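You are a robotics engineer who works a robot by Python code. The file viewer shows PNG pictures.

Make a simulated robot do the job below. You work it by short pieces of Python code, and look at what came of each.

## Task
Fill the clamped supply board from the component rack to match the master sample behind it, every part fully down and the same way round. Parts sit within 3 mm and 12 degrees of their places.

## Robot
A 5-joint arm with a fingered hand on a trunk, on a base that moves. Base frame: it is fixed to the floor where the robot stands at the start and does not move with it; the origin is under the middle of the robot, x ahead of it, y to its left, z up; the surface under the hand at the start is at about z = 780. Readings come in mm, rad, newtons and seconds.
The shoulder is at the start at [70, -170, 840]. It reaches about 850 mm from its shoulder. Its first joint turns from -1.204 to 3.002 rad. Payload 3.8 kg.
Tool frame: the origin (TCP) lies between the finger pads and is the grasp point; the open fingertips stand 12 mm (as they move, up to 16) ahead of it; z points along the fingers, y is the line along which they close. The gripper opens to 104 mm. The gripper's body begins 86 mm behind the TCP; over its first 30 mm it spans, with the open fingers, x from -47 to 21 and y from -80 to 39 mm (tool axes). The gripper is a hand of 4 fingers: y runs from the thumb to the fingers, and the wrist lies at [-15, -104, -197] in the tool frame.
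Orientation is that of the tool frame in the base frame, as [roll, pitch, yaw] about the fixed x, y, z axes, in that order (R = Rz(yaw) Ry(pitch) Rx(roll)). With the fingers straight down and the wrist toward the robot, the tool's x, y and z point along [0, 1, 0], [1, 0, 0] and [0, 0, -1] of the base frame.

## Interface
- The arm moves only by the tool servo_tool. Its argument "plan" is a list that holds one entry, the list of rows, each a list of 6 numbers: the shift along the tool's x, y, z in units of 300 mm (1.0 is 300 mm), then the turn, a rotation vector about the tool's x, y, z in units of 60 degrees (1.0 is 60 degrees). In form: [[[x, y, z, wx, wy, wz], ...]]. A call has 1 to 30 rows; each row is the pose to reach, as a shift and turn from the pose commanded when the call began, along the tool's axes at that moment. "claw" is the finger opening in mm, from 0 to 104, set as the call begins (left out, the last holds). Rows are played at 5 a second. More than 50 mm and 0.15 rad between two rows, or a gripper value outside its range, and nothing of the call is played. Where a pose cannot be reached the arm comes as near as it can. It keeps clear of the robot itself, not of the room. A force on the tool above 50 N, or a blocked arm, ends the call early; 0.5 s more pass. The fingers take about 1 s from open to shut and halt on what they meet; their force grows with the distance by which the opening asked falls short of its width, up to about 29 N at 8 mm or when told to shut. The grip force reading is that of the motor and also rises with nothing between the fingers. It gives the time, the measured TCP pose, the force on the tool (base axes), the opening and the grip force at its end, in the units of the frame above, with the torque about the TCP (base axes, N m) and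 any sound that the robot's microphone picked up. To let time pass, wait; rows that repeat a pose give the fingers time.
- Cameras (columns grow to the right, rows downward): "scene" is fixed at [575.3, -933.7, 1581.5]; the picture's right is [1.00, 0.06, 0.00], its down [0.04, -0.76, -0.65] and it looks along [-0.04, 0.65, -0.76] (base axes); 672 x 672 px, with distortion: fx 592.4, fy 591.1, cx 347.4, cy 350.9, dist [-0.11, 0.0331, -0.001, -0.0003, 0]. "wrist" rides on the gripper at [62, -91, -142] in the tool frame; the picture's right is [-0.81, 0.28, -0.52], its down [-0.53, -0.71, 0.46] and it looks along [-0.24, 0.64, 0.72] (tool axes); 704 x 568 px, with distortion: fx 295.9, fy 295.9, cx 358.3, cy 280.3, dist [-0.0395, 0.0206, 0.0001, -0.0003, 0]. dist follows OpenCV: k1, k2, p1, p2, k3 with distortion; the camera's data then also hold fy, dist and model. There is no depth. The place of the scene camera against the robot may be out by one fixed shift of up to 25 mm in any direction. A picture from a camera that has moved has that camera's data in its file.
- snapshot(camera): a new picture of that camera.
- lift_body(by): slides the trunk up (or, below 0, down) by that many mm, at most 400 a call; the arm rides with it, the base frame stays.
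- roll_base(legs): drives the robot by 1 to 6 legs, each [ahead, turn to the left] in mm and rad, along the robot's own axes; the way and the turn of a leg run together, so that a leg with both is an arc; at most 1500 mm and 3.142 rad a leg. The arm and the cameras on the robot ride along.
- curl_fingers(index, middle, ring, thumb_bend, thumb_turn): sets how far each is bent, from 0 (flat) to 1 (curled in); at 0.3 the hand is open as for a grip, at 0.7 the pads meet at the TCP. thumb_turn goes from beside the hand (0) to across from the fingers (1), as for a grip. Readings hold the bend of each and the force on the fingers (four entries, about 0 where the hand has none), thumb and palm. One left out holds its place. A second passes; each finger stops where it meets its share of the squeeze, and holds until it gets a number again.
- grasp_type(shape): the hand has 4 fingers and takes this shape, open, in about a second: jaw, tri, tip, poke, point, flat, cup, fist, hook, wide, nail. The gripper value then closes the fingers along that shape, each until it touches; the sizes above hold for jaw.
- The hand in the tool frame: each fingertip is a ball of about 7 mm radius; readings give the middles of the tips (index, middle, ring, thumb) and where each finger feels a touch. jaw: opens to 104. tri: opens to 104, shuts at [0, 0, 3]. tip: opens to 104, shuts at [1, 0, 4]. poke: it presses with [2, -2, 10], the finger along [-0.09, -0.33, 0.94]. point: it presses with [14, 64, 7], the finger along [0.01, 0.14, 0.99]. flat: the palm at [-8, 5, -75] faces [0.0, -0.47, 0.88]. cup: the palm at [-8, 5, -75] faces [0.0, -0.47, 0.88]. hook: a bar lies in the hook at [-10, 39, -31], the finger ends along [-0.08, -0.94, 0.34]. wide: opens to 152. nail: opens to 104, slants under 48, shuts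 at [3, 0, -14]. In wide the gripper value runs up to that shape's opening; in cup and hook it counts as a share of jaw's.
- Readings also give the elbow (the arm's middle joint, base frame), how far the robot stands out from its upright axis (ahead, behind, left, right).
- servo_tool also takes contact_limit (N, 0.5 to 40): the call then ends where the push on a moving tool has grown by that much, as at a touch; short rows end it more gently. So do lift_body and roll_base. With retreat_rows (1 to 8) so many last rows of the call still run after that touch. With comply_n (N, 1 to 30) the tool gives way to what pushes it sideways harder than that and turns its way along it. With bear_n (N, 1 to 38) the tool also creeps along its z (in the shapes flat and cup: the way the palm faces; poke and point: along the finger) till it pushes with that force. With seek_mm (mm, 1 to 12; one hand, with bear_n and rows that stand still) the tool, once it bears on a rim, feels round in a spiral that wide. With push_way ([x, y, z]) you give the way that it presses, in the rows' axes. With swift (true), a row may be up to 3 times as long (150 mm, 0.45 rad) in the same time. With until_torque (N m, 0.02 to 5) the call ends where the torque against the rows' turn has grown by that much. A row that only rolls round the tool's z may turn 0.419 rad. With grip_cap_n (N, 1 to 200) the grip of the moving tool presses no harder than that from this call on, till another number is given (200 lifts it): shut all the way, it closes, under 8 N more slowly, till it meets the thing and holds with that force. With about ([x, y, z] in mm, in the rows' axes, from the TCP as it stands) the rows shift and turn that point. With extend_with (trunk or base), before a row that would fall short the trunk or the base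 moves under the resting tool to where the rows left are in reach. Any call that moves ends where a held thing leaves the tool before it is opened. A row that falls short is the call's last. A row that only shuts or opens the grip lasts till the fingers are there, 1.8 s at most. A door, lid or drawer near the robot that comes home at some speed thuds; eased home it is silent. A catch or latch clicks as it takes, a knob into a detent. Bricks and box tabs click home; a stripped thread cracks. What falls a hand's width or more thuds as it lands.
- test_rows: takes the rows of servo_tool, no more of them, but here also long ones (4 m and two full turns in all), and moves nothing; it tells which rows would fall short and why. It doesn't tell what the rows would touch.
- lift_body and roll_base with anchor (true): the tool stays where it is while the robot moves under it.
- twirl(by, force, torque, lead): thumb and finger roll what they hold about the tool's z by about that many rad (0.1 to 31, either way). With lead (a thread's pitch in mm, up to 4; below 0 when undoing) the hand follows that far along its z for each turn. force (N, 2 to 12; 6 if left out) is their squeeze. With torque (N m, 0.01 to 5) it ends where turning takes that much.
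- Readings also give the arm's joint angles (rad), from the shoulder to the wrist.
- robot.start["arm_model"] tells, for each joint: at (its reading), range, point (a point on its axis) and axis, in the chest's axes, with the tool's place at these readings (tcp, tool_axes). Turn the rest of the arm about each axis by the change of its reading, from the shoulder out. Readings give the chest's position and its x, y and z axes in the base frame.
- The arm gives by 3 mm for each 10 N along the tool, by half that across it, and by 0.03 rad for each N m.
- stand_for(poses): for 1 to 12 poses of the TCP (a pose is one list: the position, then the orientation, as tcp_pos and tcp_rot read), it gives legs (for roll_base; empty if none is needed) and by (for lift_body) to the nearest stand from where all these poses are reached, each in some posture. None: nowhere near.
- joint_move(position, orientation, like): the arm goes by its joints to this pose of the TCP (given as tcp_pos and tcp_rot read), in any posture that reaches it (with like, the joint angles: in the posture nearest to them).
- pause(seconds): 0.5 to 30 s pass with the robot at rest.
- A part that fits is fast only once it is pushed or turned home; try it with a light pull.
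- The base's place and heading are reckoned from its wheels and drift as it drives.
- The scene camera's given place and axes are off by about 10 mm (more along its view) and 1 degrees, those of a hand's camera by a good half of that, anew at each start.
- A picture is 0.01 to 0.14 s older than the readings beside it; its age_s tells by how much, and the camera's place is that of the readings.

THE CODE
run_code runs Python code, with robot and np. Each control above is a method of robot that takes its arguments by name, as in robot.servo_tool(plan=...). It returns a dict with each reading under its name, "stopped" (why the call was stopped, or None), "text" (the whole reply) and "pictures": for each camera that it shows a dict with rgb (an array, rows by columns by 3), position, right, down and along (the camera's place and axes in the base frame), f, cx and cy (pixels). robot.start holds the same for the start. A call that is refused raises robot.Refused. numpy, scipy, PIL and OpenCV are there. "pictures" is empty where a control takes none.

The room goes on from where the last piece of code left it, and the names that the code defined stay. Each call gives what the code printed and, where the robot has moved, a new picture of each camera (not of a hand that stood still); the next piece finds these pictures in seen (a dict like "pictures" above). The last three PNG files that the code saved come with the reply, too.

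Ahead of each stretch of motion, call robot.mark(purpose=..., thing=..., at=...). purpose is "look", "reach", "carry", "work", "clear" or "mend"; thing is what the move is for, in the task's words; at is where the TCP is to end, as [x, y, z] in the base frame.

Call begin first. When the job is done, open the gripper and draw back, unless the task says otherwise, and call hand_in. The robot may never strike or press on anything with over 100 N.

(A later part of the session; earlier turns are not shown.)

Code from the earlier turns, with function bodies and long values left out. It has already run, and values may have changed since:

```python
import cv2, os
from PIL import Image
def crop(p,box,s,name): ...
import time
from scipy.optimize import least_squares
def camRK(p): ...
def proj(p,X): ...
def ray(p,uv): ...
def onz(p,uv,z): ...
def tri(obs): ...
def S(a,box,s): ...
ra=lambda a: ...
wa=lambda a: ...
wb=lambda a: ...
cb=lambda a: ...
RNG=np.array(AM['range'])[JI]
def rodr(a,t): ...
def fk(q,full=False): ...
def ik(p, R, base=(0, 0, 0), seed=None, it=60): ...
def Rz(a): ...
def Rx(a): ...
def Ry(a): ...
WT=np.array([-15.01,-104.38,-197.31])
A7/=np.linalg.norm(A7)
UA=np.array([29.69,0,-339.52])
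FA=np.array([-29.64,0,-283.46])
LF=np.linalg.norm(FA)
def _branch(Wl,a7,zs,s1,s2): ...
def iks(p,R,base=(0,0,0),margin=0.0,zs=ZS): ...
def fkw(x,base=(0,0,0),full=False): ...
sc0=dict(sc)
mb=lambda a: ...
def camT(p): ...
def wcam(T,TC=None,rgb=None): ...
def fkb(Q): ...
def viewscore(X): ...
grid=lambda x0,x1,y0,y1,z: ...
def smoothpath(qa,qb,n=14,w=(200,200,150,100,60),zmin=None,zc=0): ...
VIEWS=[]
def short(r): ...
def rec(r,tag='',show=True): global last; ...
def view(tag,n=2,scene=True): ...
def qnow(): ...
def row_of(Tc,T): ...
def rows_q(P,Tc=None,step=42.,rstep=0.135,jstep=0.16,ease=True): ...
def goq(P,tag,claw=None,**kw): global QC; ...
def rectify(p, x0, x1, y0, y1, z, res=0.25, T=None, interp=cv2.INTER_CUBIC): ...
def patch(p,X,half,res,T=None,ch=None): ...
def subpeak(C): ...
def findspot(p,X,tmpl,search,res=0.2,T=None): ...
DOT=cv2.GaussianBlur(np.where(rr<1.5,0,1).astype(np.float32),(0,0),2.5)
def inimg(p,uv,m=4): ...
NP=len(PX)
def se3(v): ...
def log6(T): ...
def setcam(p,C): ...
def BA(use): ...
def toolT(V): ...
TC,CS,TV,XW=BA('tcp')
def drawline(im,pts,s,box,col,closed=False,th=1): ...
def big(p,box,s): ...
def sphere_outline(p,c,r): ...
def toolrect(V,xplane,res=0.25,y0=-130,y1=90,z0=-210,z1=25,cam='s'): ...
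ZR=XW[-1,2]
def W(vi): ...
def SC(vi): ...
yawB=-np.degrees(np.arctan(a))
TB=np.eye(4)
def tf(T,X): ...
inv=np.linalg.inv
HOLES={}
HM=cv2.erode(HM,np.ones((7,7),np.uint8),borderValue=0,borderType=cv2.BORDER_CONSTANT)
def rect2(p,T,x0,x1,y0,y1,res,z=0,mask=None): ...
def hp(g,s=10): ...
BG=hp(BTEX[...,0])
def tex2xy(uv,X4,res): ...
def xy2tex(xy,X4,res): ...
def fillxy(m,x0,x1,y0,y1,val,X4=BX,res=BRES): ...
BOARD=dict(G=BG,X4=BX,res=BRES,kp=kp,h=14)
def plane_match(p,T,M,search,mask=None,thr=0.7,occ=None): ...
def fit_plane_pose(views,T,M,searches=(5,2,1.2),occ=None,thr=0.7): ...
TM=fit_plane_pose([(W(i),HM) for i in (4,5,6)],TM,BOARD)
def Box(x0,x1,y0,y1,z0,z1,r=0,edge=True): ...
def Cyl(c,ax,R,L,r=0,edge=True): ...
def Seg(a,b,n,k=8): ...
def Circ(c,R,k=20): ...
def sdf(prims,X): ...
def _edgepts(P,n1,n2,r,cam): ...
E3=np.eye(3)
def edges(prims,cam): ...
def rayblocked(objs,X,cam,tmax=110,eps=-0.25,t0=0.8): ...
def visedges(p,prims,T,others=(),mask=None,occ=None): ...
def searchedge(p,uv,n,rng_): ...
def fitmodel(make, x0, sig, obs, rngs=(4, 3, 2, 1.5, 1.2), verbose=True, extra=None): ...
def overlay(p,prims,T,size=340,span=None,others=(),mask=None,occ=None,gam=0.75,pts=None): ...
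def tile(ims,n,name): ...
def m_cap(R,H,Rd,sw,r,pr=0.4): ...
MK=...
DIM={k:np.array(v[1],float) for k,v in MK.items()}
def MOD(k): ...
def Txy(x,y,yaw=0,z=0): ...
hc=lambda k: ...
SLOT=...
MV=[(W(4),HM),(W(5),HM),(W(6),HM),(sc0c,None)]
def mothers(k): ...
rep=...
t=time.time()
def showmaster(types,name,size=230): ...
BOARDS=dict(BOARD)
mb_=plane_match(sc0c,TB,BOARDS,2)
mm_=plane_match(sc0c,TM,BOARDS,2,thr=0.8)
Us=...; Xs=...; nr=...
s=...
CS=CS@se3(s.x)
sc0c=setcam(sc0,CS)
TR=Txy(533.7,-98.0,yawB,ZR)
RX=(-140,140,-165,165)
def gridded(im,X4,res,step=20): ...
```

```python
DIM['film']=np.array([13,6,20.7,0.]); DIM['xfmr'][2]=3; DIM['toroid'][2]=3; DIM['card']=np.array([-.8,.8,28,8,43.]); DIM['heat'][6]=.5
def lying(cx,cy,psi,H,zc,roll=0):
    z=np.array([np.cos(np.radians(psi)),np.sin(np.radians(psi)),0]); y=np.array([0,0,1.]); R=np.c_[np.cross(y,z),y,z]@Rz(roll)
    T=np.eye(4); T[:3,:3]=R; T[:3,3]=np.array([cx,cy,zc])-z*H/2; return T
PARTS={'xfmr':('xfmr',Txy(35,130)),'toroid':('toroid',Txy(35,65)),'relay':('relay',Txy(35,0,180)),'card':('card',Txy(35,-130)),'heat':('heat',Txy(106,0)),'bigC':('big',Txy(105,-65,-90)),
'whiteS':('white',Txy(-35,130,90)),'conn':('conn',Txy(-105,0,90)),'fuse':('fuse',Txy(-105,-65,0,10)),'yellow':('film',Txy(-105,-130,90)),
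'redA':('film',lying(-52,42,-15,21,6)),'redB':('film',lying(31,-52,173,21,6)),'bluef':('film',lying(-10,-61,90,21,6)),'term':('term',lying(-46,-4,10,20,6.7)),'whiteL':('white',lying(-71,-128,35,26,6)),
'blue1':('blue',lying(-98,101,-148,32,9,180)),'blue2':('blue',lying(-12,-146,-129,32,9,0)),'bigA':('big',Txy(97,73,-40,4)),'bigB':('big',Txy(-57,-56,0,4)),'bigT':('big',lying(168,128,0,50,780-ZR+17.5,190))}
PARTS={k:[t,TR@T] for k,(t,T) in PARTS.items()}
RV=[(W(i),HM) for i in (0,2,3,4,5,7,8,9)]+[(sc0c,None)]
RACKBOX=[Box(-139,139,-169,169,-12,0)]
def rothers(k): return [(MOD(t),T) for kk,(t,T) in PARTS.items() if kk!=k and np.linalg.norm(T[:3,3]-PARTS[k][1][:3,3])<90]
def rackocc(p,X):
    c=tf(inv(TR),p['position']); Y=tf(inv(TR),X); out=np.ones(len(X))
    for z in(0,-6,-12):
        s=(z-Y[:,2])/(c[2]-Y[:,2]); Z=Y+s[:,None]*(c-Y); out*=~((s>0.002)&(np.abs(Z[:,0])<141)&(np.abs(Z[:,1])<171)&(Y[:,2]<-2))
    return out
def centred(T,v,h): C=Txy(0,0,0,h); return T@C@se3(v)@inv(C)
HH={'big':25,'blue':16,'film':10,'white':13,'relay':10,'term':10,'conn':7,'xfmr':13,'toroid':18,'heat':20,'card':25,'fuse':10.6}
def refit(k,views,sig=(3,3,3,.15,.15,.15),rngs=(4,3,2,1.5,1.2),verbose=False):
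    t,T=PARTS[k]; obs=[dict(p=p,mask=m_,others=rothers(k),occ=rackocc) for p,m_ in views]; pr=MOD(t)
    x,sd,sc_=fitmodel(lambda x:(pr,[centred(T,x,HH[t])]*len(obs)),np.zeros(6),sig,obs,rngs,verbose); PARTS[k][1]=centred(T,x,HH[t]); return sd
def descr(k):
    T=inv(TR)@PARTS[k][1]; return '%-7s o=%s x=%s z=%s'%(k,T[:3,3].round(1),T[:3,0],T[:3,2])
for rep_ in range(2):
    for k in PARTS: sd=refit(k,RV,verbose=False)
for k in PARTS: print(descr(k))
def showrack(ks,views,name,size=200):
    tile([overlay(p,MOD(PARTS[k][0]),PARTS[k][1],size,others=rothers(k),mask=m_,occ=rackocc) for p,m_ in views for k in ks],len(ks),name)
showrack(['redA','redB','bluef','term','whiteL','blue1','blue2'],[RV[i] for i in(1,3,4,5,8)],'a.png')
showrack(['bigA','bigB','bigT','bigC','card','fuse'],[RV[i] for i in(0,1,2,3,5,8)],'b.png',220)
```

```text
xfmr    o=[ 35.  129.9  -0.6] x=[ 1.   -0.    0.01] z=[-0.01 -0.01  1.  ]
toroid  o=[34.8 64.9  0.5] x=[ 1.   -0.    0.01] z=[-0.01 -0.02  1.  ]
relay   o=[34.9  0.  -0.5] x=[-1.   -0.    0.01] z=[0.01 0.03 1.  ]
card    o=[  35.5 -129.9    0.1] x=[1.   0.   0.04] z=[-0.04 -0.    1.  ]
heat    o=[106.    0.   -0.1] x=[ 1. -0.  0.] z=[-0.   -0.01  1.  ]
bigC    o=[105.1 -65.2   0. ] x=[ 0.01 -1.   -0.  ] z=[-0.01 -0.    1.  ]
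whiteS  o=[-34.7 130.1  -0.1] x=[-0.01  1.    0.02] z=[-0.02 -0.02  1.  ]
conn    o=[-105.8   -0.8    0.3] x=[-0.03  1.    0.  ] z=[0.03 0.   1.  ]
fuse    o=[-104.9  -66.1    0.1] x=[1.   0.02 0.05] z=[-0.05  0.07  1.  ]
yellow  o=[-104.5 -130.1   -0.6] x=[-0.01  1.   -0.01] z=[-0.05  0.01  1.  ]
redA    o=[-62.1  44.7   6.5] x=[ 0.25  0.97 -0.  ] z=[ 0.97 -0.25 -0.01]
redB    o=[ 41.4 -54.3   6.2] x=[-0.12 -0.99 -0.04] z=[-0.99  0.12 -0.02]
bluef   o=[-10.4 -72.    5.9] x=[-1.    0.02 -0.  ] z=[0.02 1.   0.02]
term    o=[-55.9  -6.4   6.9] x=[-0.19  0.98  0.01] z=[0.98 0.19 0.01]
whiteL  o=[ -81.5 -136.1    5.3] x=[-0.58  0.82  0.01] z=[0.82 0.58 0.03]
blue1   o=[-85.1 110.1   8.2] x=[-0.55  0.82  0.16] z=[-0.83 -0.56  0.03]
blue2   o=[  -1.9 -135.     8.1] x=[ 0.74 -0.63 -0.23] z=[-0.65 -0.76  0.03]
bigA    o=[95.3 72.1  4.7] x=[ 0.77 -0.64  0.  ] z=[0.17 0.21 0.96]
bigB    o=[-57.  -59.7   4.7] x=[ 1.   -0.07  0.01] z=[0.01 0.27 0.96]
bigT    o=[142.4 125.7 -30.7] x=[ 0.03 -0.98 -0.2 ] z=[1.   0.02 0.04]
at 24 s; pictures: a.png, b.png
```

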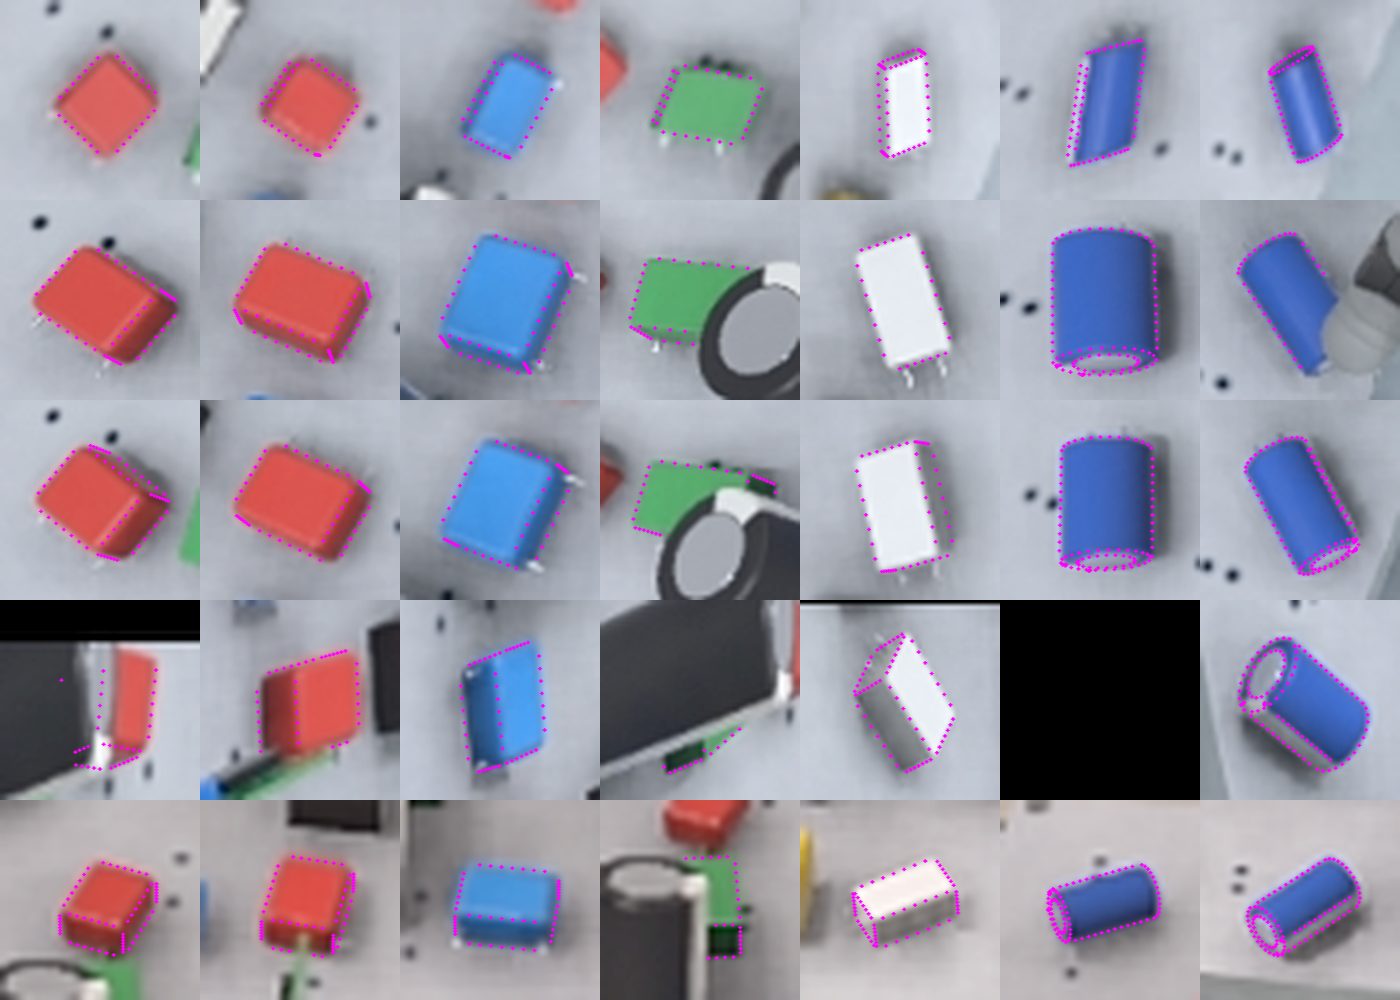

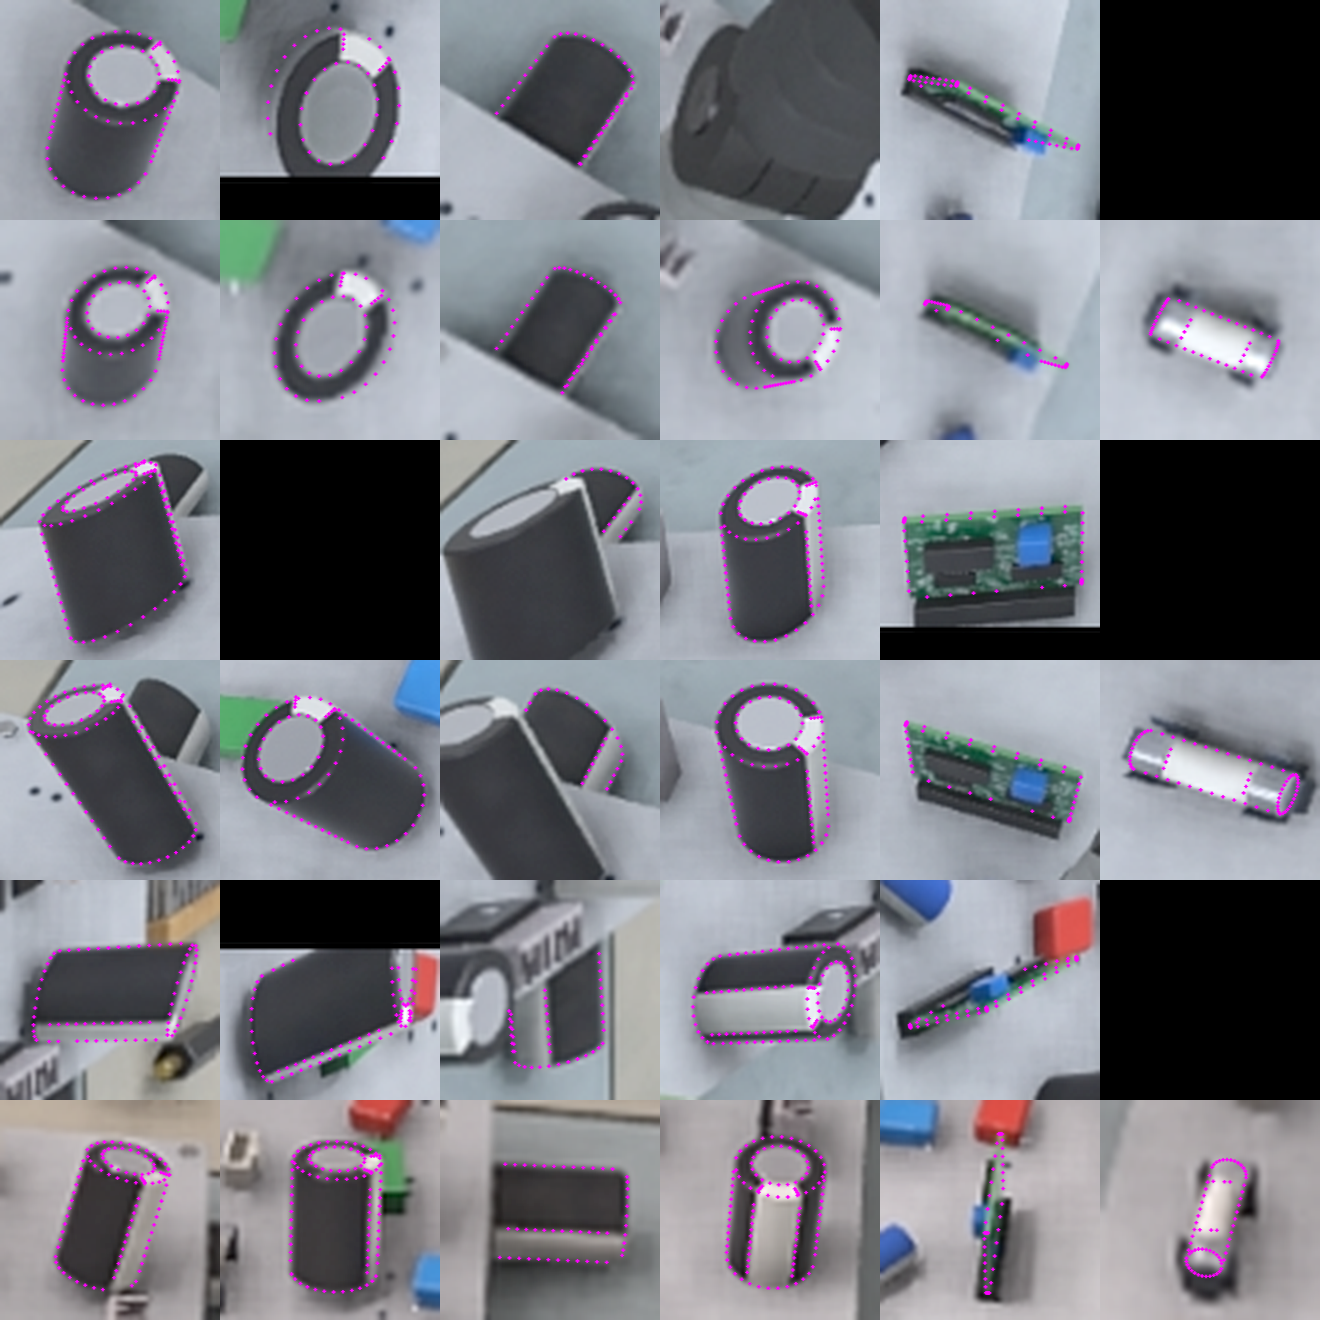

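```python
def handcaps(w):
    I=lambda *v:np.array([np.interp(w,[0,30,60,104],[a[k] for a in v]) for k in range(3)])
    tt=I((0,-8,3),(0,-23,3),(0,-38,3),(0,-59,2)); tip_=I((3,-21,-10),(3,-34,-11),(4,-44,-15),(3,-53,-15)); tm=I((10,-27,-48),(10,-33,-50),(10,-39,-52),(6,-43,-52)); tb=np.array([10,-30,-98.])
    it=I((0,7,4),(0,22,4),(0,37,4.6),(0,58,3)); idp=I((2,18,-7),(2,30,-9),(2,40,-11),(2,51,-11)); ip=I((6,29,-29),(6,36,-31),(6,42,-33),(6,45,-35)); im_=np.array([11,30,-76.])
    mt=I((-8,-3,-47),(-8,-3,-47),(-8,-3,-47),(-9,-3,-43)); md=I((-9,2,-28),(-9,2,-28),(-9,2,-28),(-9,5,-25)); mp=I((-10,30,-26),(-10,30,-26),(-10,30,-26),(-10,33,-25)); mm=np.array([-11,33,-77.])
    rt=I((-25,-8,-55),(-25,-8,-55),(-25,-8,-55),(-25,-6,-50)); rd=I((-26,-3,-36),(-26,-3,-36),(-26,-3,-36),(-26,0,-32)); rp=I((-29,24,-33),(-29,24,-33),(-29,24,-33),(-29,28,-32)); rm=np.array([-33,30,-80.])
    A=np.array
    C=[(tt,tip_,8.3,9.5,'t'),(tip_,tm,9.5,12,'h'),(tm,tb,12,16,'h'),(it,idp,7,8,'i'),(idp,ip,8,8.5,'h'),(ip,im_,8.5,10,'h'),(mt,md,7,8,'h'),(md,mp,8,8.5,'h'),(mp,mm,8.5,10,'h'),(rt,rd,7,8,'h'),(rd,rp,8,8.5,'h'),(rp,rm,8.5,10,'h')]
    for x in(-33,-12,9): C.append((A([x,25,-84.]),A([x*.8-3,-42,-118.]),14,16,'h'))
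    C+=[(A([-15,-57,-135.]),A([-15,-75,-158.]),35,37,'h'),(A([-35,-104,-197.]),A([5,-104,-197.]),40,40,'h'),(A([66,-100,-152.]),A([70,-110,-163.]),20,20,'c'),(A([66,-105,-158.]),A([15,-70,-152.]),7,7,'c')]
    return C
def handspheres(w,step=5):
    P=[];Rr=[];K=[]
    for a,b,r0,r1,k in handcaps(w):
        n=max(2,int(np.linalg.norm(b-a)/max(step,.5*r0))+2); s=np.linspace(0,1,n); P.append(a+s[:,None]*(b-a)); Rr.append(r0+s*(r1-r0)); K+=[k]*n
    return np.vstack(P),np.concatenate(Rr),np.array(K)
def handmask(p,T,w,s=1,box=None,grow=0,skipcam=False,size=None):
    H,Wd=p['rgb'].shape[:2]; box=box or (0,0,Wd,H); m=np.zeros(size or (int((box[3]-box[1])*s),int((box[2]-box[0])*s)),np.uint8)
    for a,b,r0,r1,k in handcaps(w):
        if skipcam and (k=='c' or a[2]<-130): continue
        pts=np.vstack([sphere_outline(p,tf(T,a),r0+grow),sphere_outline(p,tf(T,b),r1+grow)]); cv2.fillConvexPoly(m,cv2.convexHull((((pts+.5-box[:2])*s-.5)).round().astype(np.int32)),1)
    return m
def showhand(p,T,w,box,s,skipcam=False):
    im=big(p,box,s); im=(255*(im/255.)**0.6).astype(np.uint8); m=handmask(p,T,w,s,box,skipcam=skipcam,size=im.shape[:2])
    cv2.drawContours(im,cv2.findContours(m,cv2.RETR_LIST,cv2.CHAIN_APPROX_NONE)[0],-1,(255,0,255),1); return im
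outs=[]
for vi in (1,3,6,7,8,9):
    V=VIEWS[vi]; p=SC(vi); T=V['T']; c=proj(p,tf(T,[0,-35,-85]))[0].round(); box=(c[0]-95,c[1]-95,c[0]+95,c[1]+95)
    outs.append(showhand(p,T,V['r']['gripper_width'],box,2.4))
tile(outs,3,'a.png')
tile([showhand(W(vi),VIEWS[vi]['T'],VIEWS[vi]['r']['gripper_width'],(290,170,560,470),2,True) for vi in(1,6)],2,'b.png')
```

```text
at 24 s; pictures: a.png, b.png
```

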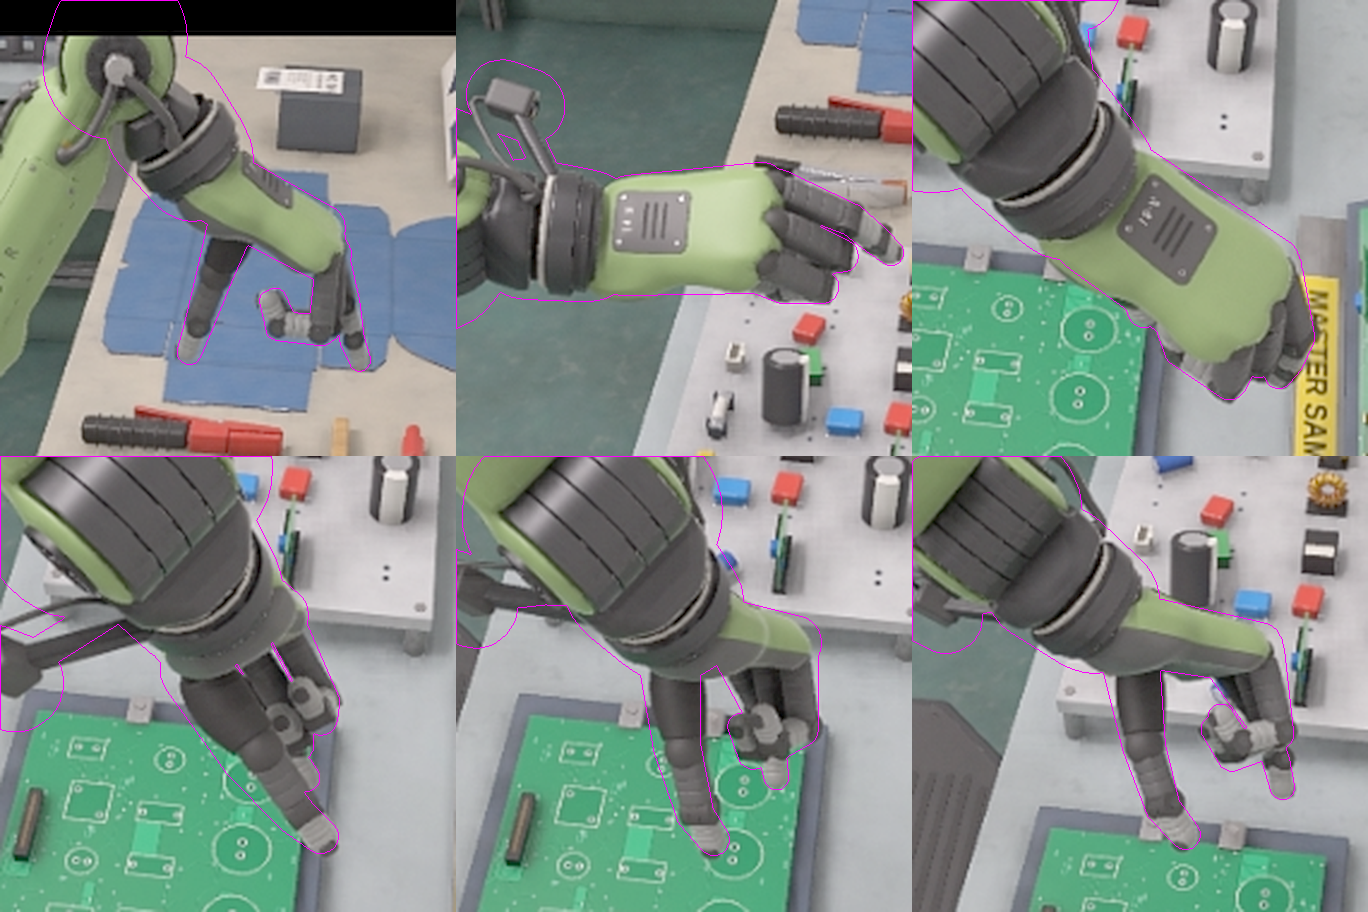

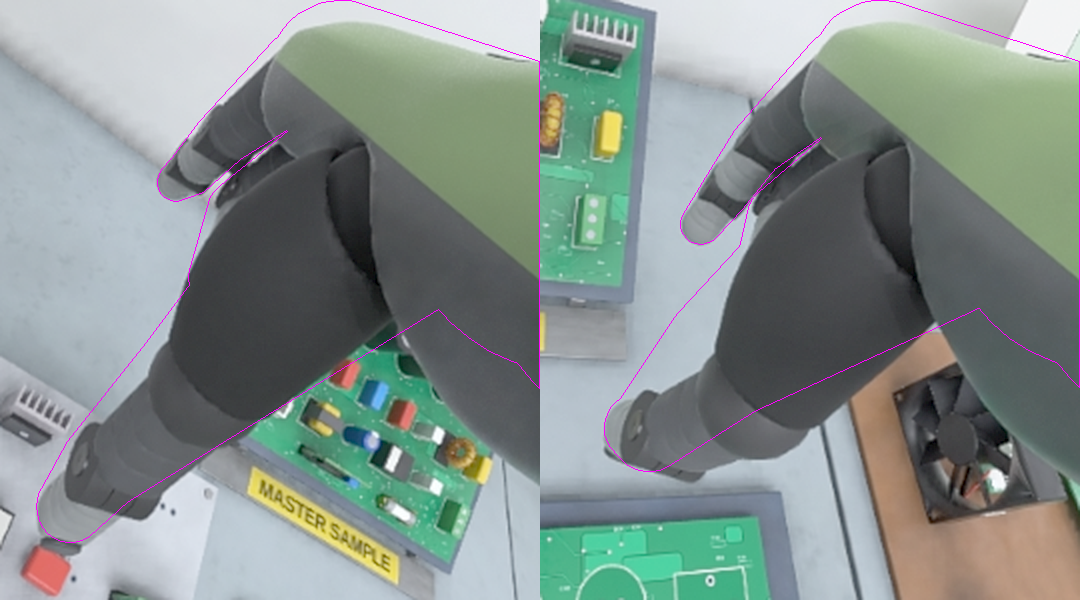

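```python
def handcaps(w):
    I=lambda *v:np.array([np.interp(w,[0,30,60,104],[a[k] for a in v]) for k in range(3)])
    tt=I((0,-8,3),(0,-23,3),(0,-38,3),(0,-59,2)); tip_=I((0,-24,-6),(0,-37,-9),(0,-48,-13),(0,-53,-16)); tm=I((0,-33,-46),(0,-39,-49),(0,-43,-52),(0,-43.5,-53)); tb=np.array([1,-33,-98.])
    it=I((0,7,4),(0,22,4),(0,37,4.6),(0,58,3)); idp=I((2,18,-7),(2,30,-9),(2,40,-11),(2,51,-11)); ip=I((6,29,-29),(6,36,-31),(6,42,-33),(6,45,-35)); im_=np.array([11,30,-76.])
    mt=I((-8,-3,-47),(-8,-3,-47),(-8,-3,-47),(-9,-3,-43)); md=I((-9,2,-28),(-9,2,-28),(-9,2,-28),(-9,5,-25)); mp=I((-10,30,-26),(-10,30,-26),(-10,30,-26),(-10,33,-25)); mm=np.array([-11,33,-77.])
    rt=I((-25,-8,-55),(-25,-8,-55),(-25,-8,-55),(-25,-6,-50)); rd=I((-26,-3,-36),(-26,-3,-36),(-26,-3,-36),(-26,0,-32)); rp=I((-29,24,-33),(-29,24,-33),(-29,24,-33),(-29,28,-32)); rm=np.array([-33,30,-80.])
    A=np.array
    C=[(tt,tip_,8.3,9.5,'t'),(tip_,tm,9.5,12,'h'),(tm,tb,12,16,'h'),(it,idp,7,8,'i'),(idp,ip,8,8.5,'h'),(ip,im_,8.5,10,'h'),(mt,md,7,8,'h'),(md,mp,8,8.5,'h'),(mp,mm,8.5,10,'h'),(rt,rd,7,8,'h'),(rd,rp,8,8.5,'h'),(rp,rm,8.5,10,'h')]
    for x in(-33,-12,9): C.append((A([x,25,-84.]),A([x*.8-3,-42,-118.]),14,16,'h'))
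    C+=[(A([-15,-57,-135.]),A([-15,-75,-158.]),35,37,'h'),(A([-35,-104,-197.]),A([5,-104,-197.]),40,40,'h'),(A([66,-100,-152.]),A([70,-110,-163.]),20,20,'c'),(A([66,-105,-158.]),A([15,-70,-152.]),7,7,'c')]
    return C
import functools
HS=functools.lru_cache(None)(lambda w:handspheres(w))
TT=Txy(376,0,-4.04,780)
STATIC={'table':([Box(0,640,-1500,1500,-40,0)],TT),'wall':([Box(630,700,-1500,1500,-100,1500)],TT),'stuff':([Box(30,450,190,600,0,32)],TT),
 'rack':(RACKBOX,TR),'pcb':([Box(-95,96,-142,150,-10,0),Box(-110,111,-165,172,-20,-8)],TB),
 'clamps':([Box(x-8,x+8,y0,y1,-8,8) for x in(31,-24) for y0,y1 in((146,172),(-163,-138))],TB),
 'socket':([Box(-85.5,-76,27,81,0,9),Box(-88,-71,-38,-23,0,17),Box(-88,-71,-69,-54,0,17)],TB),
 'rackclips':([Box(-112,-98,-88,-42,0,14),Box(30,40,-157,-103,0,9)],TR),
 'master':([Box(-110,110,-160,165,-60,0),Box(-90,25,-135,135,0,44),Box(38,80,-130,130,0,52)],TM)}
ON={}   # slot -> part name, once placed
def obstacles(skip=(),placed=None,gone=()):
    O={k:v for k,v in STATIC.items() if k not in skip}
    for k,(t,T) in PARTS.items():
        if k not in skip and k not in gone: O[k]=(MOD(t),T)
    for s_ in (placed or ()): O['@'+s_]=(MOD(SLOT[s_][0]),TB@SLOT[s_][1])
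    return O
def clear_each(T,w,O,tipfree=('rack','table')):
    P,Rr,K=HS(int(round(w))); X=tf(T,P); out={}; tipm=((K=='t')|(K=='i'))
    for k,(pr,To) in O.items():
        if k not in STATIC and np.linalg.norm(To[:3,3]-T[:3,3])>300: continue
        d=sdf(pr,tf(inv(To),X))-Rr
        if k in tipfree: d=np.where(tipm,np.where(d>-0.3,20,d),d)
        out[k]=d.min()
    return out
TIPC=np.array([0,-0.5,3.6])
def graspT(g,a,u,beta,gam=0):
    # tool pose in the part frame: pinch axis a (tool y), hand leaning toward u by beta from the part's +z
    a=np.array(a,float); u=np.array(u,float); z=-(np.cos(np.radians(beta))*E3[2]+np.sin(np.radians(beta))*u)
    R=np.c_[np.cross(a,z),a,z]@Rx(gam); T=np.eye(4); T[:3,:3]=R; T[:3,3]=np.array(g)-R@TIPC; return T
GH={'film':13,'white':17,'blue':22,'term':12.5,'big':38}
WID={'film':26,'white':14,'blue':18,'term':31,'big':36}
def lyinggrasps(k,betas=(30,35,40,45,50,55,60),gh=None):
    t,T=PARTS[k]; u=T[:3,:3].T@E3[2]; u[2]=0; u/=np.linalg.norm(u)
    if t in('film','white','term'): u=np.array([0,np.sign(u[1]),0.])
    off={'film':2.6,'white':2.6,'term':1.9}.get(t,0); a=np.cross(u,E3[2])
    return [((sg,b),graspT(E3[2]*(gh or GH[t])+off*u,sg*a,u,b)) for sg in(1,-1) for b in betas]
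# tidy the resting poses of the flat parts
for k,h in dict(redA=6,redB=6,bluef=6,term=6.7,whiteL=6,blue1=8.85,blue2=8.85,bigT=780-ZR+17.4).items():
    t,T=PARTS[k]; T=inv(TR)@T; c=tf(T,[0,0,HH[t]]); z=T[:3,2].copy(); z[2]=0; z/=np.linalg.norm(z); x=T[:3,0]-(T[:3,0]@z)*z
    if t not in('blue','big'): x[2]=0
    x/=np.linalg.norm(x); N=np.eye(4); N[:3,:3]=np.c_[x,np.cross(z,x),z]; N[:3,3]=np.r_[c[:2],h]-z*HH[t]; PARTS[k][1]=TR@N
for k in ('redA','redB','bluef','term','whiteL','blue1','blue2','bigT'):
    t,T=PARTS[k]; print(k)
    for (sg,b),G in lyinggrasps(k,(30,35,40,45,50,55)):
        Tw=T@G; c=clear_each(Tw,WID[t]+12,obstacles(skip=[k])); own=clear_each(Tw,WID[t]+12,{k:(MOD(t),T)})[k]
        print('  ',sg,b,'xdown' if Tw[2,0]<0 else 'xup  ','y',Tw[:2,1],'own %.0f'%own,{n:round(v) for n,v in c.items() if v<6})
```

```text
redA
   1 30 xup   y [0.31 0.95] own 5 {'rack': -7, 'toroid': -4, 'relay': -3, 'bigC': -7, 'term': -10}
   1 35 xup   y [0.31 0.95] own 5 {'rack': -3, 'toroid': -1, 'relay': 6, 'term': -10}
   1 40 xup   y [0.31 0.95] own 5 {'rack': 1, 'toroid': -1, 'term': -9}
   1 45 xup   y [0.31 0.95] own 5 {'rack': 5, 'toroid': -1, 'term': -9}
   1 50 xup   y [0.31 0.95] own 5 {'toroid': 2, 'term': -8}
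   1 55 xup   y [0.31 0.95] own 5 {'toroid': 6, 'term': -8}
   -1 30 xdown y [-0.31 -0.95] own 5 {'rack': 5, 'toroid': -2, 'term': -9, 'bigA': -1}
   -1 35 xdown y [-0.31 -0.95] own 5 {'toroid': 4, 'term': -8, 'bigA': -2}
   -1 40 xdown y [-0.31 -0.95] own 5 {'term': -7, 'bigA': -2}
   -1 45 xdown y [-0.31 -0.95] own 5 {'term': -7}
   -1 50 xdown y [-0.31 -0.95] own 5 {'term': -6}
   -1 55 xdown y [-0.31 -0.95] own 5 {'term': -6}
redB
   1 30 xup   y [-0.17 -0.99] own 5 {'rack': -7, 'relay': -9, 'bluef': -12, 'bigB': -24}
   1 35 xup   y [-0.17 -0.99] own 5 {'rack': -3, 'relay': -10, 'bluef': -12, 'bigB': -20}
   1 40 xup   y [-0.17 -0.99] own 5 {'rack': 1, 'relay': -11, 'bluef': -10, 'bigB': -22}
   1 45 xup   y [-0.17 -0.99] own 5 {'rack': 5, 'relay': -11, 'bluef': -6, 'bigB': -18}
   1 50 xup   y [-0.17 -0.99] own 5 {'relay': -11, 'bluef': -2, 'bigB': -14}
   1 55 xup   y [-0.17 -0.99] own 5 {'relay': -10, 'bluef': 2, 'bigB': -7}
   -1 30 xdown y [0.17 0.99] own 5 {'rack': 5, 'relay': -4, 'bigB': -14}
   -1 35 xdown y [0.17 0.99] own 5 {'relay': -4, 'bigB': -7}
   -1 40 xdown y [0.17 0.99] own 5 {'relay': -4, 'bigB': 0}
   -1 45 xdown y [0.17 0.99] own 5 {'relay': -4, 'bigB': 6}
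   -1 50 xdown y [0.17 0.99] own 5 {'relay': -4}
   -1 55 xdown y [0.17 0.99] own 5 {'relay': -4}
bluef
   1 30 xup   y [-1.    0.08] own 5 {'rack': -7, 'toroid': -8, 'relay': 1, 'redA': 1, 'redB': -9, 'term': -7, 'bigA': -8, 'bigB': -9}
   1 35 xup   y [-1.    0.08] own 5 {'rack': -3, 'toroid': 3, 'relay': 5, 'redB': -8, 'term': -7, 'bigA': 2, 'bigB': -10}
   1 40 xup   y [-1.    0.08] own 5 {'rack': 1, 'redB': -8, 'term': -7, 'bigB': -11}
   1 45 xup   y [-1.    0.08] own 5 {'rack': 5, 'redB': -8, 'term': -7, 'bigB': -11}
   1 50 xup   y [-1.    0.08] own 5 {'redB': -8, 'term': -4, 'bigB': -13}
   1 55 xup   y [-1.    0.08] own 5 {'redB': -8, 'term': 0, 'bigB': -15}
   -1 30 xdown y [ 1.   -0.08] own 5 {'rack': 5, 'relay': -3, 'redB': -7, 'term': 4, 'blue1': -5, 'bigB': -14}
   -1 35 xdown y [ 1.   -0.08] own 5 {'relay': 1, 'redB': -7, 'bigB': -15}
   -1 40 xdown y [ 1.   -0.08] own 5 {'relay': 5, 'redB': -6, 'bigB': -16}
   -1 45 xdown y [ 1.   -0.08] own 5 {'redB': -6, 'bigB': -17}
   -1 50 xdown y [ 1.   -0.08] own 5 {'redB': -6, 'bigB': -17}
   -1 55 xdown y [ 1.   -0.08] own 5 {'redB': -5, 'bigB': -18}
term
   1 30 xup   y [-0.13  0.99] own 5 {'rack': -7, 'relay': -5, 'heat': -4, 'bigC': -14, 'redA': -6, 'bluef': 1, 'bigB': 6}
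   1 35 xup   y [-0.13  0.99] own 5 {'rack': -3, 'relay': -4, 'bigC': -4, 'redA': -6, 'bluef': 2, 'bigB': 6}
   1 40 xup   y [-0.13  0.99] own 5 {'rack': 1, 'relay': 1, 'redA': -6, 'bluef': 2, 'bigB': 5}
   1 45 xup   y [-0.13  0.99] own 5 {'rack': 5, 'relay': 6, 'redA': -6, 'bluef': 3, 'bigB': 5}
   1 50 xup   y [-0.13  0.99] own 5 {'redA': -6, 'bluef': 4, 'bigB': 5}
   1 55 xup   y [-0.13  0.99] own 5 {'redA': -6, 'bluef': 4, 'bigB': 4}
   -1 30 xdown y [ 0.13 -0.99] own 5 {'rack': 6, 'redA': -9, 'bigA': 5}
   -1 35 xdown y [ 0.13 -0.99] own 5 {'redA': -9}
   -1 40 xdown y [ 0.13 -0.99] own 5 {'redA': -9}
   -1 45 xdown y [ 0.13 -0.99] own 5 {'redA': -9, 'bigB': 6}
   -1 50 xdown y [ 0.13 -0.99] own 5 {'redA': -9, 'bigB': 3}
   -1 55 xdown y [ 0.13 -0.99] own 5 {'redA': -8, 'bigB': 1}
whiteL
   1 30 xup   y [-0.53  0.85] own 5 {'rack': -7, 'card': 3, 'bigC': -4, 'redB': 5, 'bluef': -6, 'blue2': 1, 'bigB': -6}
   1 35 xup   y [-0.53  0.85] own 5 {'rack': -3, 'card': 3, 'bluef': -1, 'blue2': 2, 'bigB': -5}
   1 40 xup   y [-0.53  0.85] own 5 {'rack': 1, 'bluef': 4, 'blue2': 3, 'bigB': -4}
   1 45 xup   y [-0.53  0.85] own 5 {'rack': 5, 'blue2': 4, 'bigB': -2}
   1 50 xup   y [-0.53  0.85] own 5 {'blue2': 5, 'bigB': -1}
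   1 55 xup   y [-0.53  0.85] own 5 {'blue2': 6, 'bigB': 1}
   -1 30 xdown y [ 0.53 -0.85] own 5 {'rack': 5, 'toroid': -14, 'blue2': 0, 'bigB': -12}
   -1 35 xdown y [ 0.53 -0.85] own 5 {'toroid': -2, 'blue2': 3, 'bigB': -10}
   -1 40 xdown y [ 0.53 -0.85] own 5 {'blue2': 5, 'bigB': -8}
   -1 45 xdown y [ 0.53 -0.85] own 5 {'bigB': -6}
   -1 50 xdown y [ 0.53 -0.85] own 5 {'bigB': -3}
   -1 55 xdown y [ 0.53 -0.85] own 5 {'bigB': 0}
blue1
   1 30 xup   y [ 0.51 -0.86] own 5 {'rack': -6}
   1 35 xup   y [ 0.51 -0.86] own 5 {'rack': -2}
   1 40 xup   y [ 0.51 -0.86] own 5 {'rack': 2}
   1 45 xup   y [ 0.51 -0.86] own 5 {'rack': 6}
   1 50 xup   y [ 0.51 -0.86] own 5 {}
   1 55 xup   y [ 0.51 -0.86] own 5 {}
   -1 30 xdown y [-0.51  0.86] own 5 {'rack': 5}
   -1 35 xdown y [-0.51  0.86] own 5 {}
   -1 40 xdown y [-0.51  0.86] own 5 {}
   -1 45 xdown y [-0.51  0.86] own 5 {}
   -1 50 xdown y [-0.51  0.86] own 5 {}
   -1 55 xdown y [-0.51  0.86] own 5 {}
blue2
   1 30 xup   y [ 0.73 -0.69] own 5 {'rack': 6, 'whiteL': 2}
   1 35 xup   y [ 0.73 -0.69] own 5 {'whiteL': 2}
   1 40 xup   y [ 0.73 -0.69] own 5 {'whiteL': 2}
   1 45 xup   y [ 0.73 -0.69] own 5 {'whiteL': 3}
   1 50 xup   y [ 0.73 -0.69] own 5 {'whiteL': 3}
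   1 55 xup   y [ 0.73 -0.69] own 5 {'whiteL': 3}
   -1 30 xdown y [-0.73  0.69] own 5 {'rack': 5}
   -1 35 xdown y [-0.73  0.69] own 5 {}
   -1 40 xdown y [-0.73  0.69] own 5 {}
   -1 45 xdown y [-0.73  0.69] own 5 {}
   -1 50 xdown y [-0.73  0.69] own 5 {}
   -1 55 xdown y [-0.73  0.69] own 5 {}
bigT
   1 30 xup   y [0.03 1.  ] own 6 {'table': 2}
   1 35 xup   y [0.03 1.  ] own 6 {}
   1 40 xup   y [0.03 1.  ] own 6 {}
   1 45 xup   y [0.03 1.  ] own 6 {}
   1 50 xup   y [0.03 1.  ] own 6 {}
   1 55 xup   y [0.03 1.  ] own 6 {}
   -1 30 xdown y [-0.03 -1.  ] own 5 {}
   -1 35 xdown y [-0.03 -1.  ] own 5 {}
   -1 40 xdown y [-0.03 -1.  ] own 4 {}
   -1 45 xdown y [-0.03 -1.  ] own 5 {}
   -1 50 xdown y [-0.03 -1.  ] own 5 {}
   -1 55 xdown y [-0.03 -1.  ] own 6 {}
at 24 s; pictures: none, as the robot has not moved
```

```python
def iks_h(T,bxy,hs,zs=np.arange(760,1480,8.),margin=0.06):
    # all solutions for many headings; rows: h, q(5), z
    hs=np.asarray(hs,float); c,s=np.cos(hs),np.sin(hs); Ww=tf(T,WT)-[bxy[0],bxy[1],0]; aw=T[:3,:3]@A7; xw=T[:3,0]
    loc=lambda v:np.c_[c*v[0]+s*v[1],-s*v[0]+c*v[1],np.full(len(hs),v[2])]
    Wl=loc(Ww)-[70,-169.55,0]; a7=loc(aw); xl=loc(xw); out=[]
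    def br(Wl,a7,z,s1,s2):
        d=Wl-z[...,None]*E3[2]; n=np.cross(d,a7); n=s1*n/np.maximum(np.linalg.norm(n,axis=-1,keepdims=True),1e-9)
        c2=-n[...,1]; sn=s2*np.sqrt(np.maximum(1-c2*c2,1e-12)); s_1=-n[...,0]/sn; c_1=n[...,2]/sn
        ex=np.stack([c_1,0*c_1,s_1],-1); ez=np.stack([-s_1*c2,sn,c_1*c2],-1); f=d-UA[0]*ex-UA[2]*ez
        return np.linalg.norm(f,axis=-1)-LF,np.arctan2(s_1,c_1),np.arctan2(sn,c2),n,ex,ez,f
    for s1 in(1,-1):
        r=br(Wl[:,None],a7[:,None],zs[None],s1,1)[0]; i,j=np.nonzero(r[:,:-1]*r[:,1:]<0)
        if not len(i): continue
        z0,z1,r0,r1=zs[j],zs[j+1],r[i,j],r[i,j+1]
        for it in range(3):
            z=z0+(z1-z0)*r0/(r0-r1+1e-12); e,q1,q2,n,ex,ez,f=br(Wl[i],a7[i],z,s1,1); m=e*r0>0
            z0=np.where(m,z,z0);r0=np.where(m,e,r0);z1=np.where(m,z1,z);r1=np.where(m,r1,e)
        ang=lambda u,v,ax:np.arctan2((np.cross(u,v)*ax).sum(-1),(u*v).sum(-1))
        q4=ang(FA[0]*ex+FA[2]*ez,f,n); q6=(ang(-ez,a7[i],n)-q4+np.pi)%(2*np.pi)-np.pi; q7=ang(-n,xl[i],a7[i]); q=np.c_[q1,q2,q4,q6,q7]
        ok=(np.abs(e)<.3)&np.all((q>=RNG[:,0]+margin)&(q<=RNG[:,1]-margin),1); out.append(np.c_[hs[i],q,z-.1][ok])
    return np.vstack(out) if out else np.zeros((0,7))
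def jac(q):
    T,pts,axs=fk(q,True); J=np.zeros((6,6)); J[:3,:5]=np.cross(axs,T[:3,3]-pts).T; J[3:,:5]=axs.T; J[2,5]=1; return J
def sens(q):
    Ji=inv(jac(q)); D=np.diag([8,8,8,.02,.02,.02]); M=Ji@D; return np.linalg.norm(M[:5],axis=1),np.linalg.norm(M[5])
def armspheres(x,base):
    T,P=fkw(x,base,True); s=np.linspace(0,1,7)[:,None]
    return np.vstack([P[1]+s*(P[2]-P[1]),P[2]+s*(P[3]-P[2])]),np.r_[np.full(7,58.),np.full(7,50.)]
def goodsols(T,bxy,hs=np.radians(np.arange(-45,121,4.))):
    out=[]
    for s in iks_h(T,bxy,hs):
        dq,dz=sens(s[1:6]); m=np.minimum(s[1:6]-RNG[:,0],RNG[:,1]-s[1:6])
        if np.any(m<1.5*dq+.03) or dq.max()>.2 or s[6]>1400-dz: continue
        X,Rr=armspheres(s[1:],(bxy[0],bxy[1],s[0])); u=tf(inv(TT),X)[:,0]
        if np.any((u>-Rr-20)&(X[:,2]-Rr<885)): continue
        out.append(np.r_[s,dq.max(),dz])
    return np.array(out).reshape(-1,9)
t=time.time()
TARG={'redA':['red1','red2'],'redB':['red1','red2'],'bluef':['bluef'],'term':['term'],'whiteL':['whiteB','whiteC'],'whiteS':['whiteB','whiteC'],'blue1':['blueB','blueC'],'blue2':['blueB','blueC'],
 **{k:['cap1','cap2','cap3','cap4'] for k in('bigA','bigB','bigC','bigT')},**{k:[k] for k in('xfmr','toroid','relay','card','heat','conn','fuse','yellow')}}
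SYM={'film':(0,180),'white':(0,180),'toroid':(0,180),'xfmr':(0,180),'fuse':(0,180)}
BS=[(0,0),(0,-170),(-80,-170),(-150,-300),(-30,-330),(-60,60)]
for k in ('redA','redB','bluef','term','whiteL','blue1','blue2','bigT'):
    t_,T=PARTS[k]
    for (sg,b),G in lyinggrasps(k,(45,)):
        s='%s %d %s pick '%(k,sg,'xdown' if (T@G)[2,0]<0 else 'xup')+'/'.join(str(len(goodsols(T@G,b_))) for b_ in BS)
        for sl in (TARG[k] if k!='bigT' else ['cap1','cap4']):
            for f in SYM.get(t_,(0,)): 
                Tp=TB@SLOT[sl][1]@Txy(0,0,f)@G; s+=' | %s y%+.0f,%+.0f '%(sl,Tp[0,1],Tp[1,1])+'/'.join(str(len(goodsols(Tp,b_))) for b_ in BS)
        print(s)
print(time.time()-t)
```

```text
redA 1 xup pick 18/16/13/8/13/13 | red1 y+1,-0 6/6/11/6/4/9 | red1 y-1,+0 0/0/0/0/3/0 | red2 y+1,-0 5/6/10/8/8/11 | red2 y-1,+0 0/0/0/0/3/0
redA -1 xdown pick 0/0/0/0/0/0 | red1 y-1,+0 1/0/1/0/0/0 | red1 y+1,-0 12/10/14/10/7/6 | red2 y-1,+0 0/1/1/0/0/0 | red2 y+1,-0 7/15/15/12/9/0
redB 1 xup pick 4/1/0/0/0/1 | red1 y+1,-0 6/6/11/6/4/9 | red1 y-1,+0 0/0/0/0/3/0 | red2 y+1,-0 5/6/10/8/8/11 | red2 y-1,+0 0/0/0/0/3/0
redB -1 xdown pick 7/0/5/5/7/8 | red1 y-1,+0 1/0/1/0/0/0 | red1 y+1,-0 12/10/14/10/7/6 | red2 y-1,+0 0/1/1/0/0/0 | red2 y+1,-0 7/15/15/12/9/0
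bluef 1 xup pick 0/0/0/0/0/0 | bluef y+1,-0 6/6/12/6/6/10 | bluef y-1,+0 0/0/0/0/3/0
bluef -1 xdown pick 5/1/3/3/1/7 | bluef y-1,+0 0/1/0/0/0/0 | bluef y+1,-0 11/14/15/11/9/0
term 1 xup pick 2/7/11/0/13/1 | term y+1,-0 8/5/7/12/3/2
term -1 xdown pick 0/0/0/0/0/1 | term y-1,+0 0/1/1/0/0/1
whiteL 1 xup pick 0/2/0/0/2/0 | whiteB y+0,+1 11/13/15/9/9/0 | whiteB y-0,-1 2/2/2/0/0/0 | whiteC y+1,-0 6/5/10/9/9/11 | whiteC y-1,+0 0/0/0/0/1/0
whiteL -1 xdown pick 0/0/0/1/0/1 | whiteB y-0,-1 6/1/4/6/0/10 | whiteB y+0,+1 0/0/0/0/2/0 | whiteC y-1,+0 0/1/1/0/1/0 | whiteC y+1,-0 4/15/12/14/10/0
blue1 1 xup pick 0/0/6/0/2/0 | blueB y-1,-0 0/0/0/0/2/0 | blueC y+0,-1 3/0/2/0/0/2
blue1 -1 xdown pick 9/4/8/7/6/11 | blueB y+1,+0 10/14/15/12/9/0 | blueC y-0,+1 0/1/0/0/3/0
blue2 1 xup pick 0/0/2/3/0/2 | blueB y+1,+0 7/0/5/9/0/7 | blueC y-0,+1 17/11/11/9/8/12
blue2 -1 xdown pick 17/15/17/13/11/14 | blueB y-1,-0 1/0/1/1/0/0 | blueC y+0,-1 4/0/2/6/1/6
bigT 1 xup pick 0/0/0/0/0/0 | cap1 y+0,+1 9/8/8/7/5/12 | cap4 y+0,+1 10/11/11/9/7/0
bigT -1 xdown pick 0/0/0/0/0/0 | cap1 y-0,-1 6/4/0/0/2/4 | cap4 y-0,-1 6/7/3/2/2/8
2.203657388687134
at 24 s; pictures: none, as the robot has not moved
```

```python
BS=[(0,0),(-80,-170),(-10,-170),(-150,-300),(-30,-330),(-170,0),(20,250),(35,480)]
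X_,Y_=E3[0],E3[1]
STD={'film':[(X_,26,15,0),(Y_,12,15,0)],'white':[(X_,14,20,0),(Y_,12,20,0)],'conn':[(X_,22,10,0)],'relay':[(X_,26.7,14.5,0),(Y_,30,14.5,0)],'xfmr':[(Y_,27.7,20,0),(X_,25,16,0)],
 'toroid':[(Y_,10,20,0)],'heat':[(Y_,40,33,2.5)],'card':[(X_,1.6,36.5,0)],'fuse':[(X_,9.6,10.6,0)],'big':[(Rz(a)@X_,35,42,0) for a in(0,60,90,120)]}
def grasps(k):
    t,T=PARTS[k]
    if abs(T[2,2])<.5: return [(('L',)+n,G,WID[t]) for n,G in lyinggrasps(k,(35,40,45,50,55) if t!='big' else (35,45,55,62,70))]
    return [((i,sg,b),graspT([ox,0,h],sg*a,np.cross(E3[2],sg*a),b),w) for i,(a,w,h,ox) in enumerate(STD[t]) for sg in(1,-1) for b in(-20,0,15,30)]
slotobs={s_:(MOD(t),TB@T) for s_,(t,T) in SLOT.items()}
CAND={}
def build(k):
    t,T=PARTS[k]; L=[]
    for n,G,w in grasps(k):
        Tp=T@G; ikp=[len(goodsols(Tp,b_)) for b_ in BS]
        if max(ikp)==0: continue
        O=obstacles(skip=[k]+(['rackclips'] if k in('fuse','card') else [])); cp=clear_each(Tp,w+4,O)
        for sl in TARG[k]:
            for f in SYM.get(t,(0,)):
                Tq=TB@SLOT[sl][1]@Txy(0,0,f)@G; ikq=[len(goodsols(Tq,b_)) for b_ in BS[:6]]
                if max(ikq)==0: continue
                O={a:b for a,b in STATIC.items() if not(a=='socket' and k in('fuse',))}; O.update({'@'+a:b for a,b in slotobs.items() if a!=sl})
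                cq=clear_each(Tq,w+5,O,tipfree=('pcb',))
                L.append(dict(n=n,G=G,w=w,sl=sl,f=f,ikp=ikp,ikq=ikq,cp={a:b for a,b in cp.items() if b<8},cq={a:b for a,b in cq.items() if b<8}))
    CAND[k]=L
t=time.time()
for k in PARTS:
    if time.time()-t>100: break
    build(k); print(k,len(CAND[k]),round(time.time()-t))
```

```text
xfmr 25 3
toroid 16 5
relay 11 7
card 5 7
heat 8 8
bigC 95 16
whiteS 46 21
conn 5 22
fuse 9 23
yellow 22 25
redA 20 27
redB 32 30
bluef 14 32
term 8 33
whiteL 32 36
blue1 17 37
blue2 17 39
bigA 84 45
bigB 87 51
bigT 0 51
at 24 s; pictures: none, as the robot has not moved
```

```python
t=time.time(); k='bigT'; T=PARTS[k][1]
u0=T[:3,:3].T@E3[2]; u0[2]=0; u0/=np.linalg.norm(u0); print(u0)
GB_=[(376+0.0707*y-d,y) for y in range(-300,701,100) for d in(345,450)]
for roll in(-30,-11.5,0,20,35):
  for sg in(1,-1):
    for b in(55,65,72):
        u=Rz(roll)@u0; G=graspT([0,0,40],sg*np.cross(u,E3[2]),u,b); Tp=T@G
        c=min(clear_each(Tp,44,obstacles(skip=[k],gone=['bigA']),tipfree=()).values())
        n=[(np.round(b_).tolist(),len(goodsols(Tp,b_,np.radians(np.arange(-60,150,4.))))) for b_ in GB_]; n=[a for a in n if a[1]]
        if n:
            cq={sl:round(min(clear_each(TB@SLOT[sl][1]@G,40,STATIC).values())) for sl in TARG[k]}
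            print(roll,sg,b,round(c),cq,[len(goodsols(TB@SLOT[sl][1]@G,(0,0))) for sl in TARG[k]],n[:6])
print(time.time()-t)
```

```text
[-0.2  -0.98  0.  ]
-11.5 1 65 4 {'cap1': 20, 'cap2': 20, 'cap3': 20, 'cap4': 20} [6, 7, 9, 8] [([24.0, -100.0], 4), ([31.0, 0.0], 2)]
-11.5 1 72 4 {'cap1': 20, 'cap2': 20, 'cap3': 20, 'cap4': 20} [0, 0, 0, 0] [([17.0, -200.0], 6), ([24.0, -100.0], 4), ([31.0, 0.0], 3), ([38.0, 100.0], 1)]
-11.5 -1 65 4 {'cap1': 20, 'cap2': 20, 'cap3': 20, 'cap4': 20} [0, 0, 0, 0] [([38.0, 100.0], 1), ([45.0, 200.0], 1), ([52.0, 300.0], 2), ([59.0, 400.0], 2)]
-11.5 -1 72 4 {'cap1': 3, 'cap2': 5, 'cap3': 15, 'cap4': 15} [0, 0, 0, 0] [([38.0, 100.0], 1), ([45.0, 200.0], 2), ([52.0, 300.0], 2), ([59.0, 400.0], 2), ([66.0, 500.0], 2)]
0 1 65 10 {'cap1': 20, 'cap2': 20, 'cap3': 20, 'cap4': 20} [9, 10, 10, 8] [([24.0, -100.0], 5), ([31.0, 0.0], 5)]
0 1 72 10 {'cap1': 17, 'cap2': 17, 'cap3': 17, 'cap4': 17} [0, 0, 0, 0] [([17.0, -200.0], 6), ([24.0, -100.0], 9), ([31.0, 0.0], 9), ([38.0, 100.0], 7)]
0 -1 65 10 {'cap1': 20, 'cap2': 20, 'cap3': 20, 'cap4': 20} [0, 0, 0, 0] [([45.0, 200.0], 1), ([52.0, 300.0], 1), ([59.0, 400.0], 1)]
0 -1 72 10 {'cap1': 4, 'cap2': 15, 'cap3': 15, 'cap4': 15} [0, 0, 0, 0] [([31.0, 0.0], 1), ([38.0, 100.0], 1), ([45.0, 200.0], 1), ([52.0, 300.0], 2), ([59.0, 400.0], 2)]
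20 1 72 0 {'cap1': -8, 'cap2': -11, 'cap3': 5, 'cap4': 15} [0, 0, 0, 0] [([10.0, -300.0], 3), ([17.0, -200.0], 5), ([24.0, -100.0], 6), ([31.0, 0.0], 6), ([38.0, 100.0], 3)]
20 -1 72 0 {'cap1': 15, 'cap2': 15, 'cap3': 15, 'cap4': 15} [0, 0, 0, 0] [([52.0, 300.0], 1)]
2.830939769744873
at 24 s; pictures: none, as the robot has not moved
```

```python
BS=[(24,-100),(0,0),(-80,-170),(10,-220),(-150,-300),(-30,-330),(-170,0),(20,250)]
_lg=lyinggrasps
def grasps(k):
    t,T=PARTS[k]
    if abs(T[2,2])<.5: return [(('L',)+n,G,WID[t]) for n,G in (lyinggrasps(k,(35,40,45,50,55)) if t!='big' else lyinggrasps(k,(60,63,66),40))]
    return [((i,sg,b),graspT([ox,0,h],sg*a,np.cross(E3[2],sg*a),b),w) for i,(a,w,h,ox) in enumerate(STD[t]) for sg in(1,-1) for b in(-20,0,15,30)]
t=time.time()
for k in PARTS: build(k)
print({k:len(v) for k,v in CAND.items()},time.time()-t)
```

```text
{'xfmr': 20, 'toroid': 12, 'relay': 11, 'card': 5, 'heat': 8, 'bigC': 95, 'whiteS': 43, 'conn': 5, 'fuse': 8, 'yellow': 22, 'redA': 20, 'redB': 31, 'bluef': 14, 'term': 7, 'whiteL': 32, 'blue1': 17, 'blue2': 17, 'bigA': 84, 'bigB': 81, 'bigT': 8} 45.17241382598877
at 24 s; pictures: none, as the robot has not moved
```

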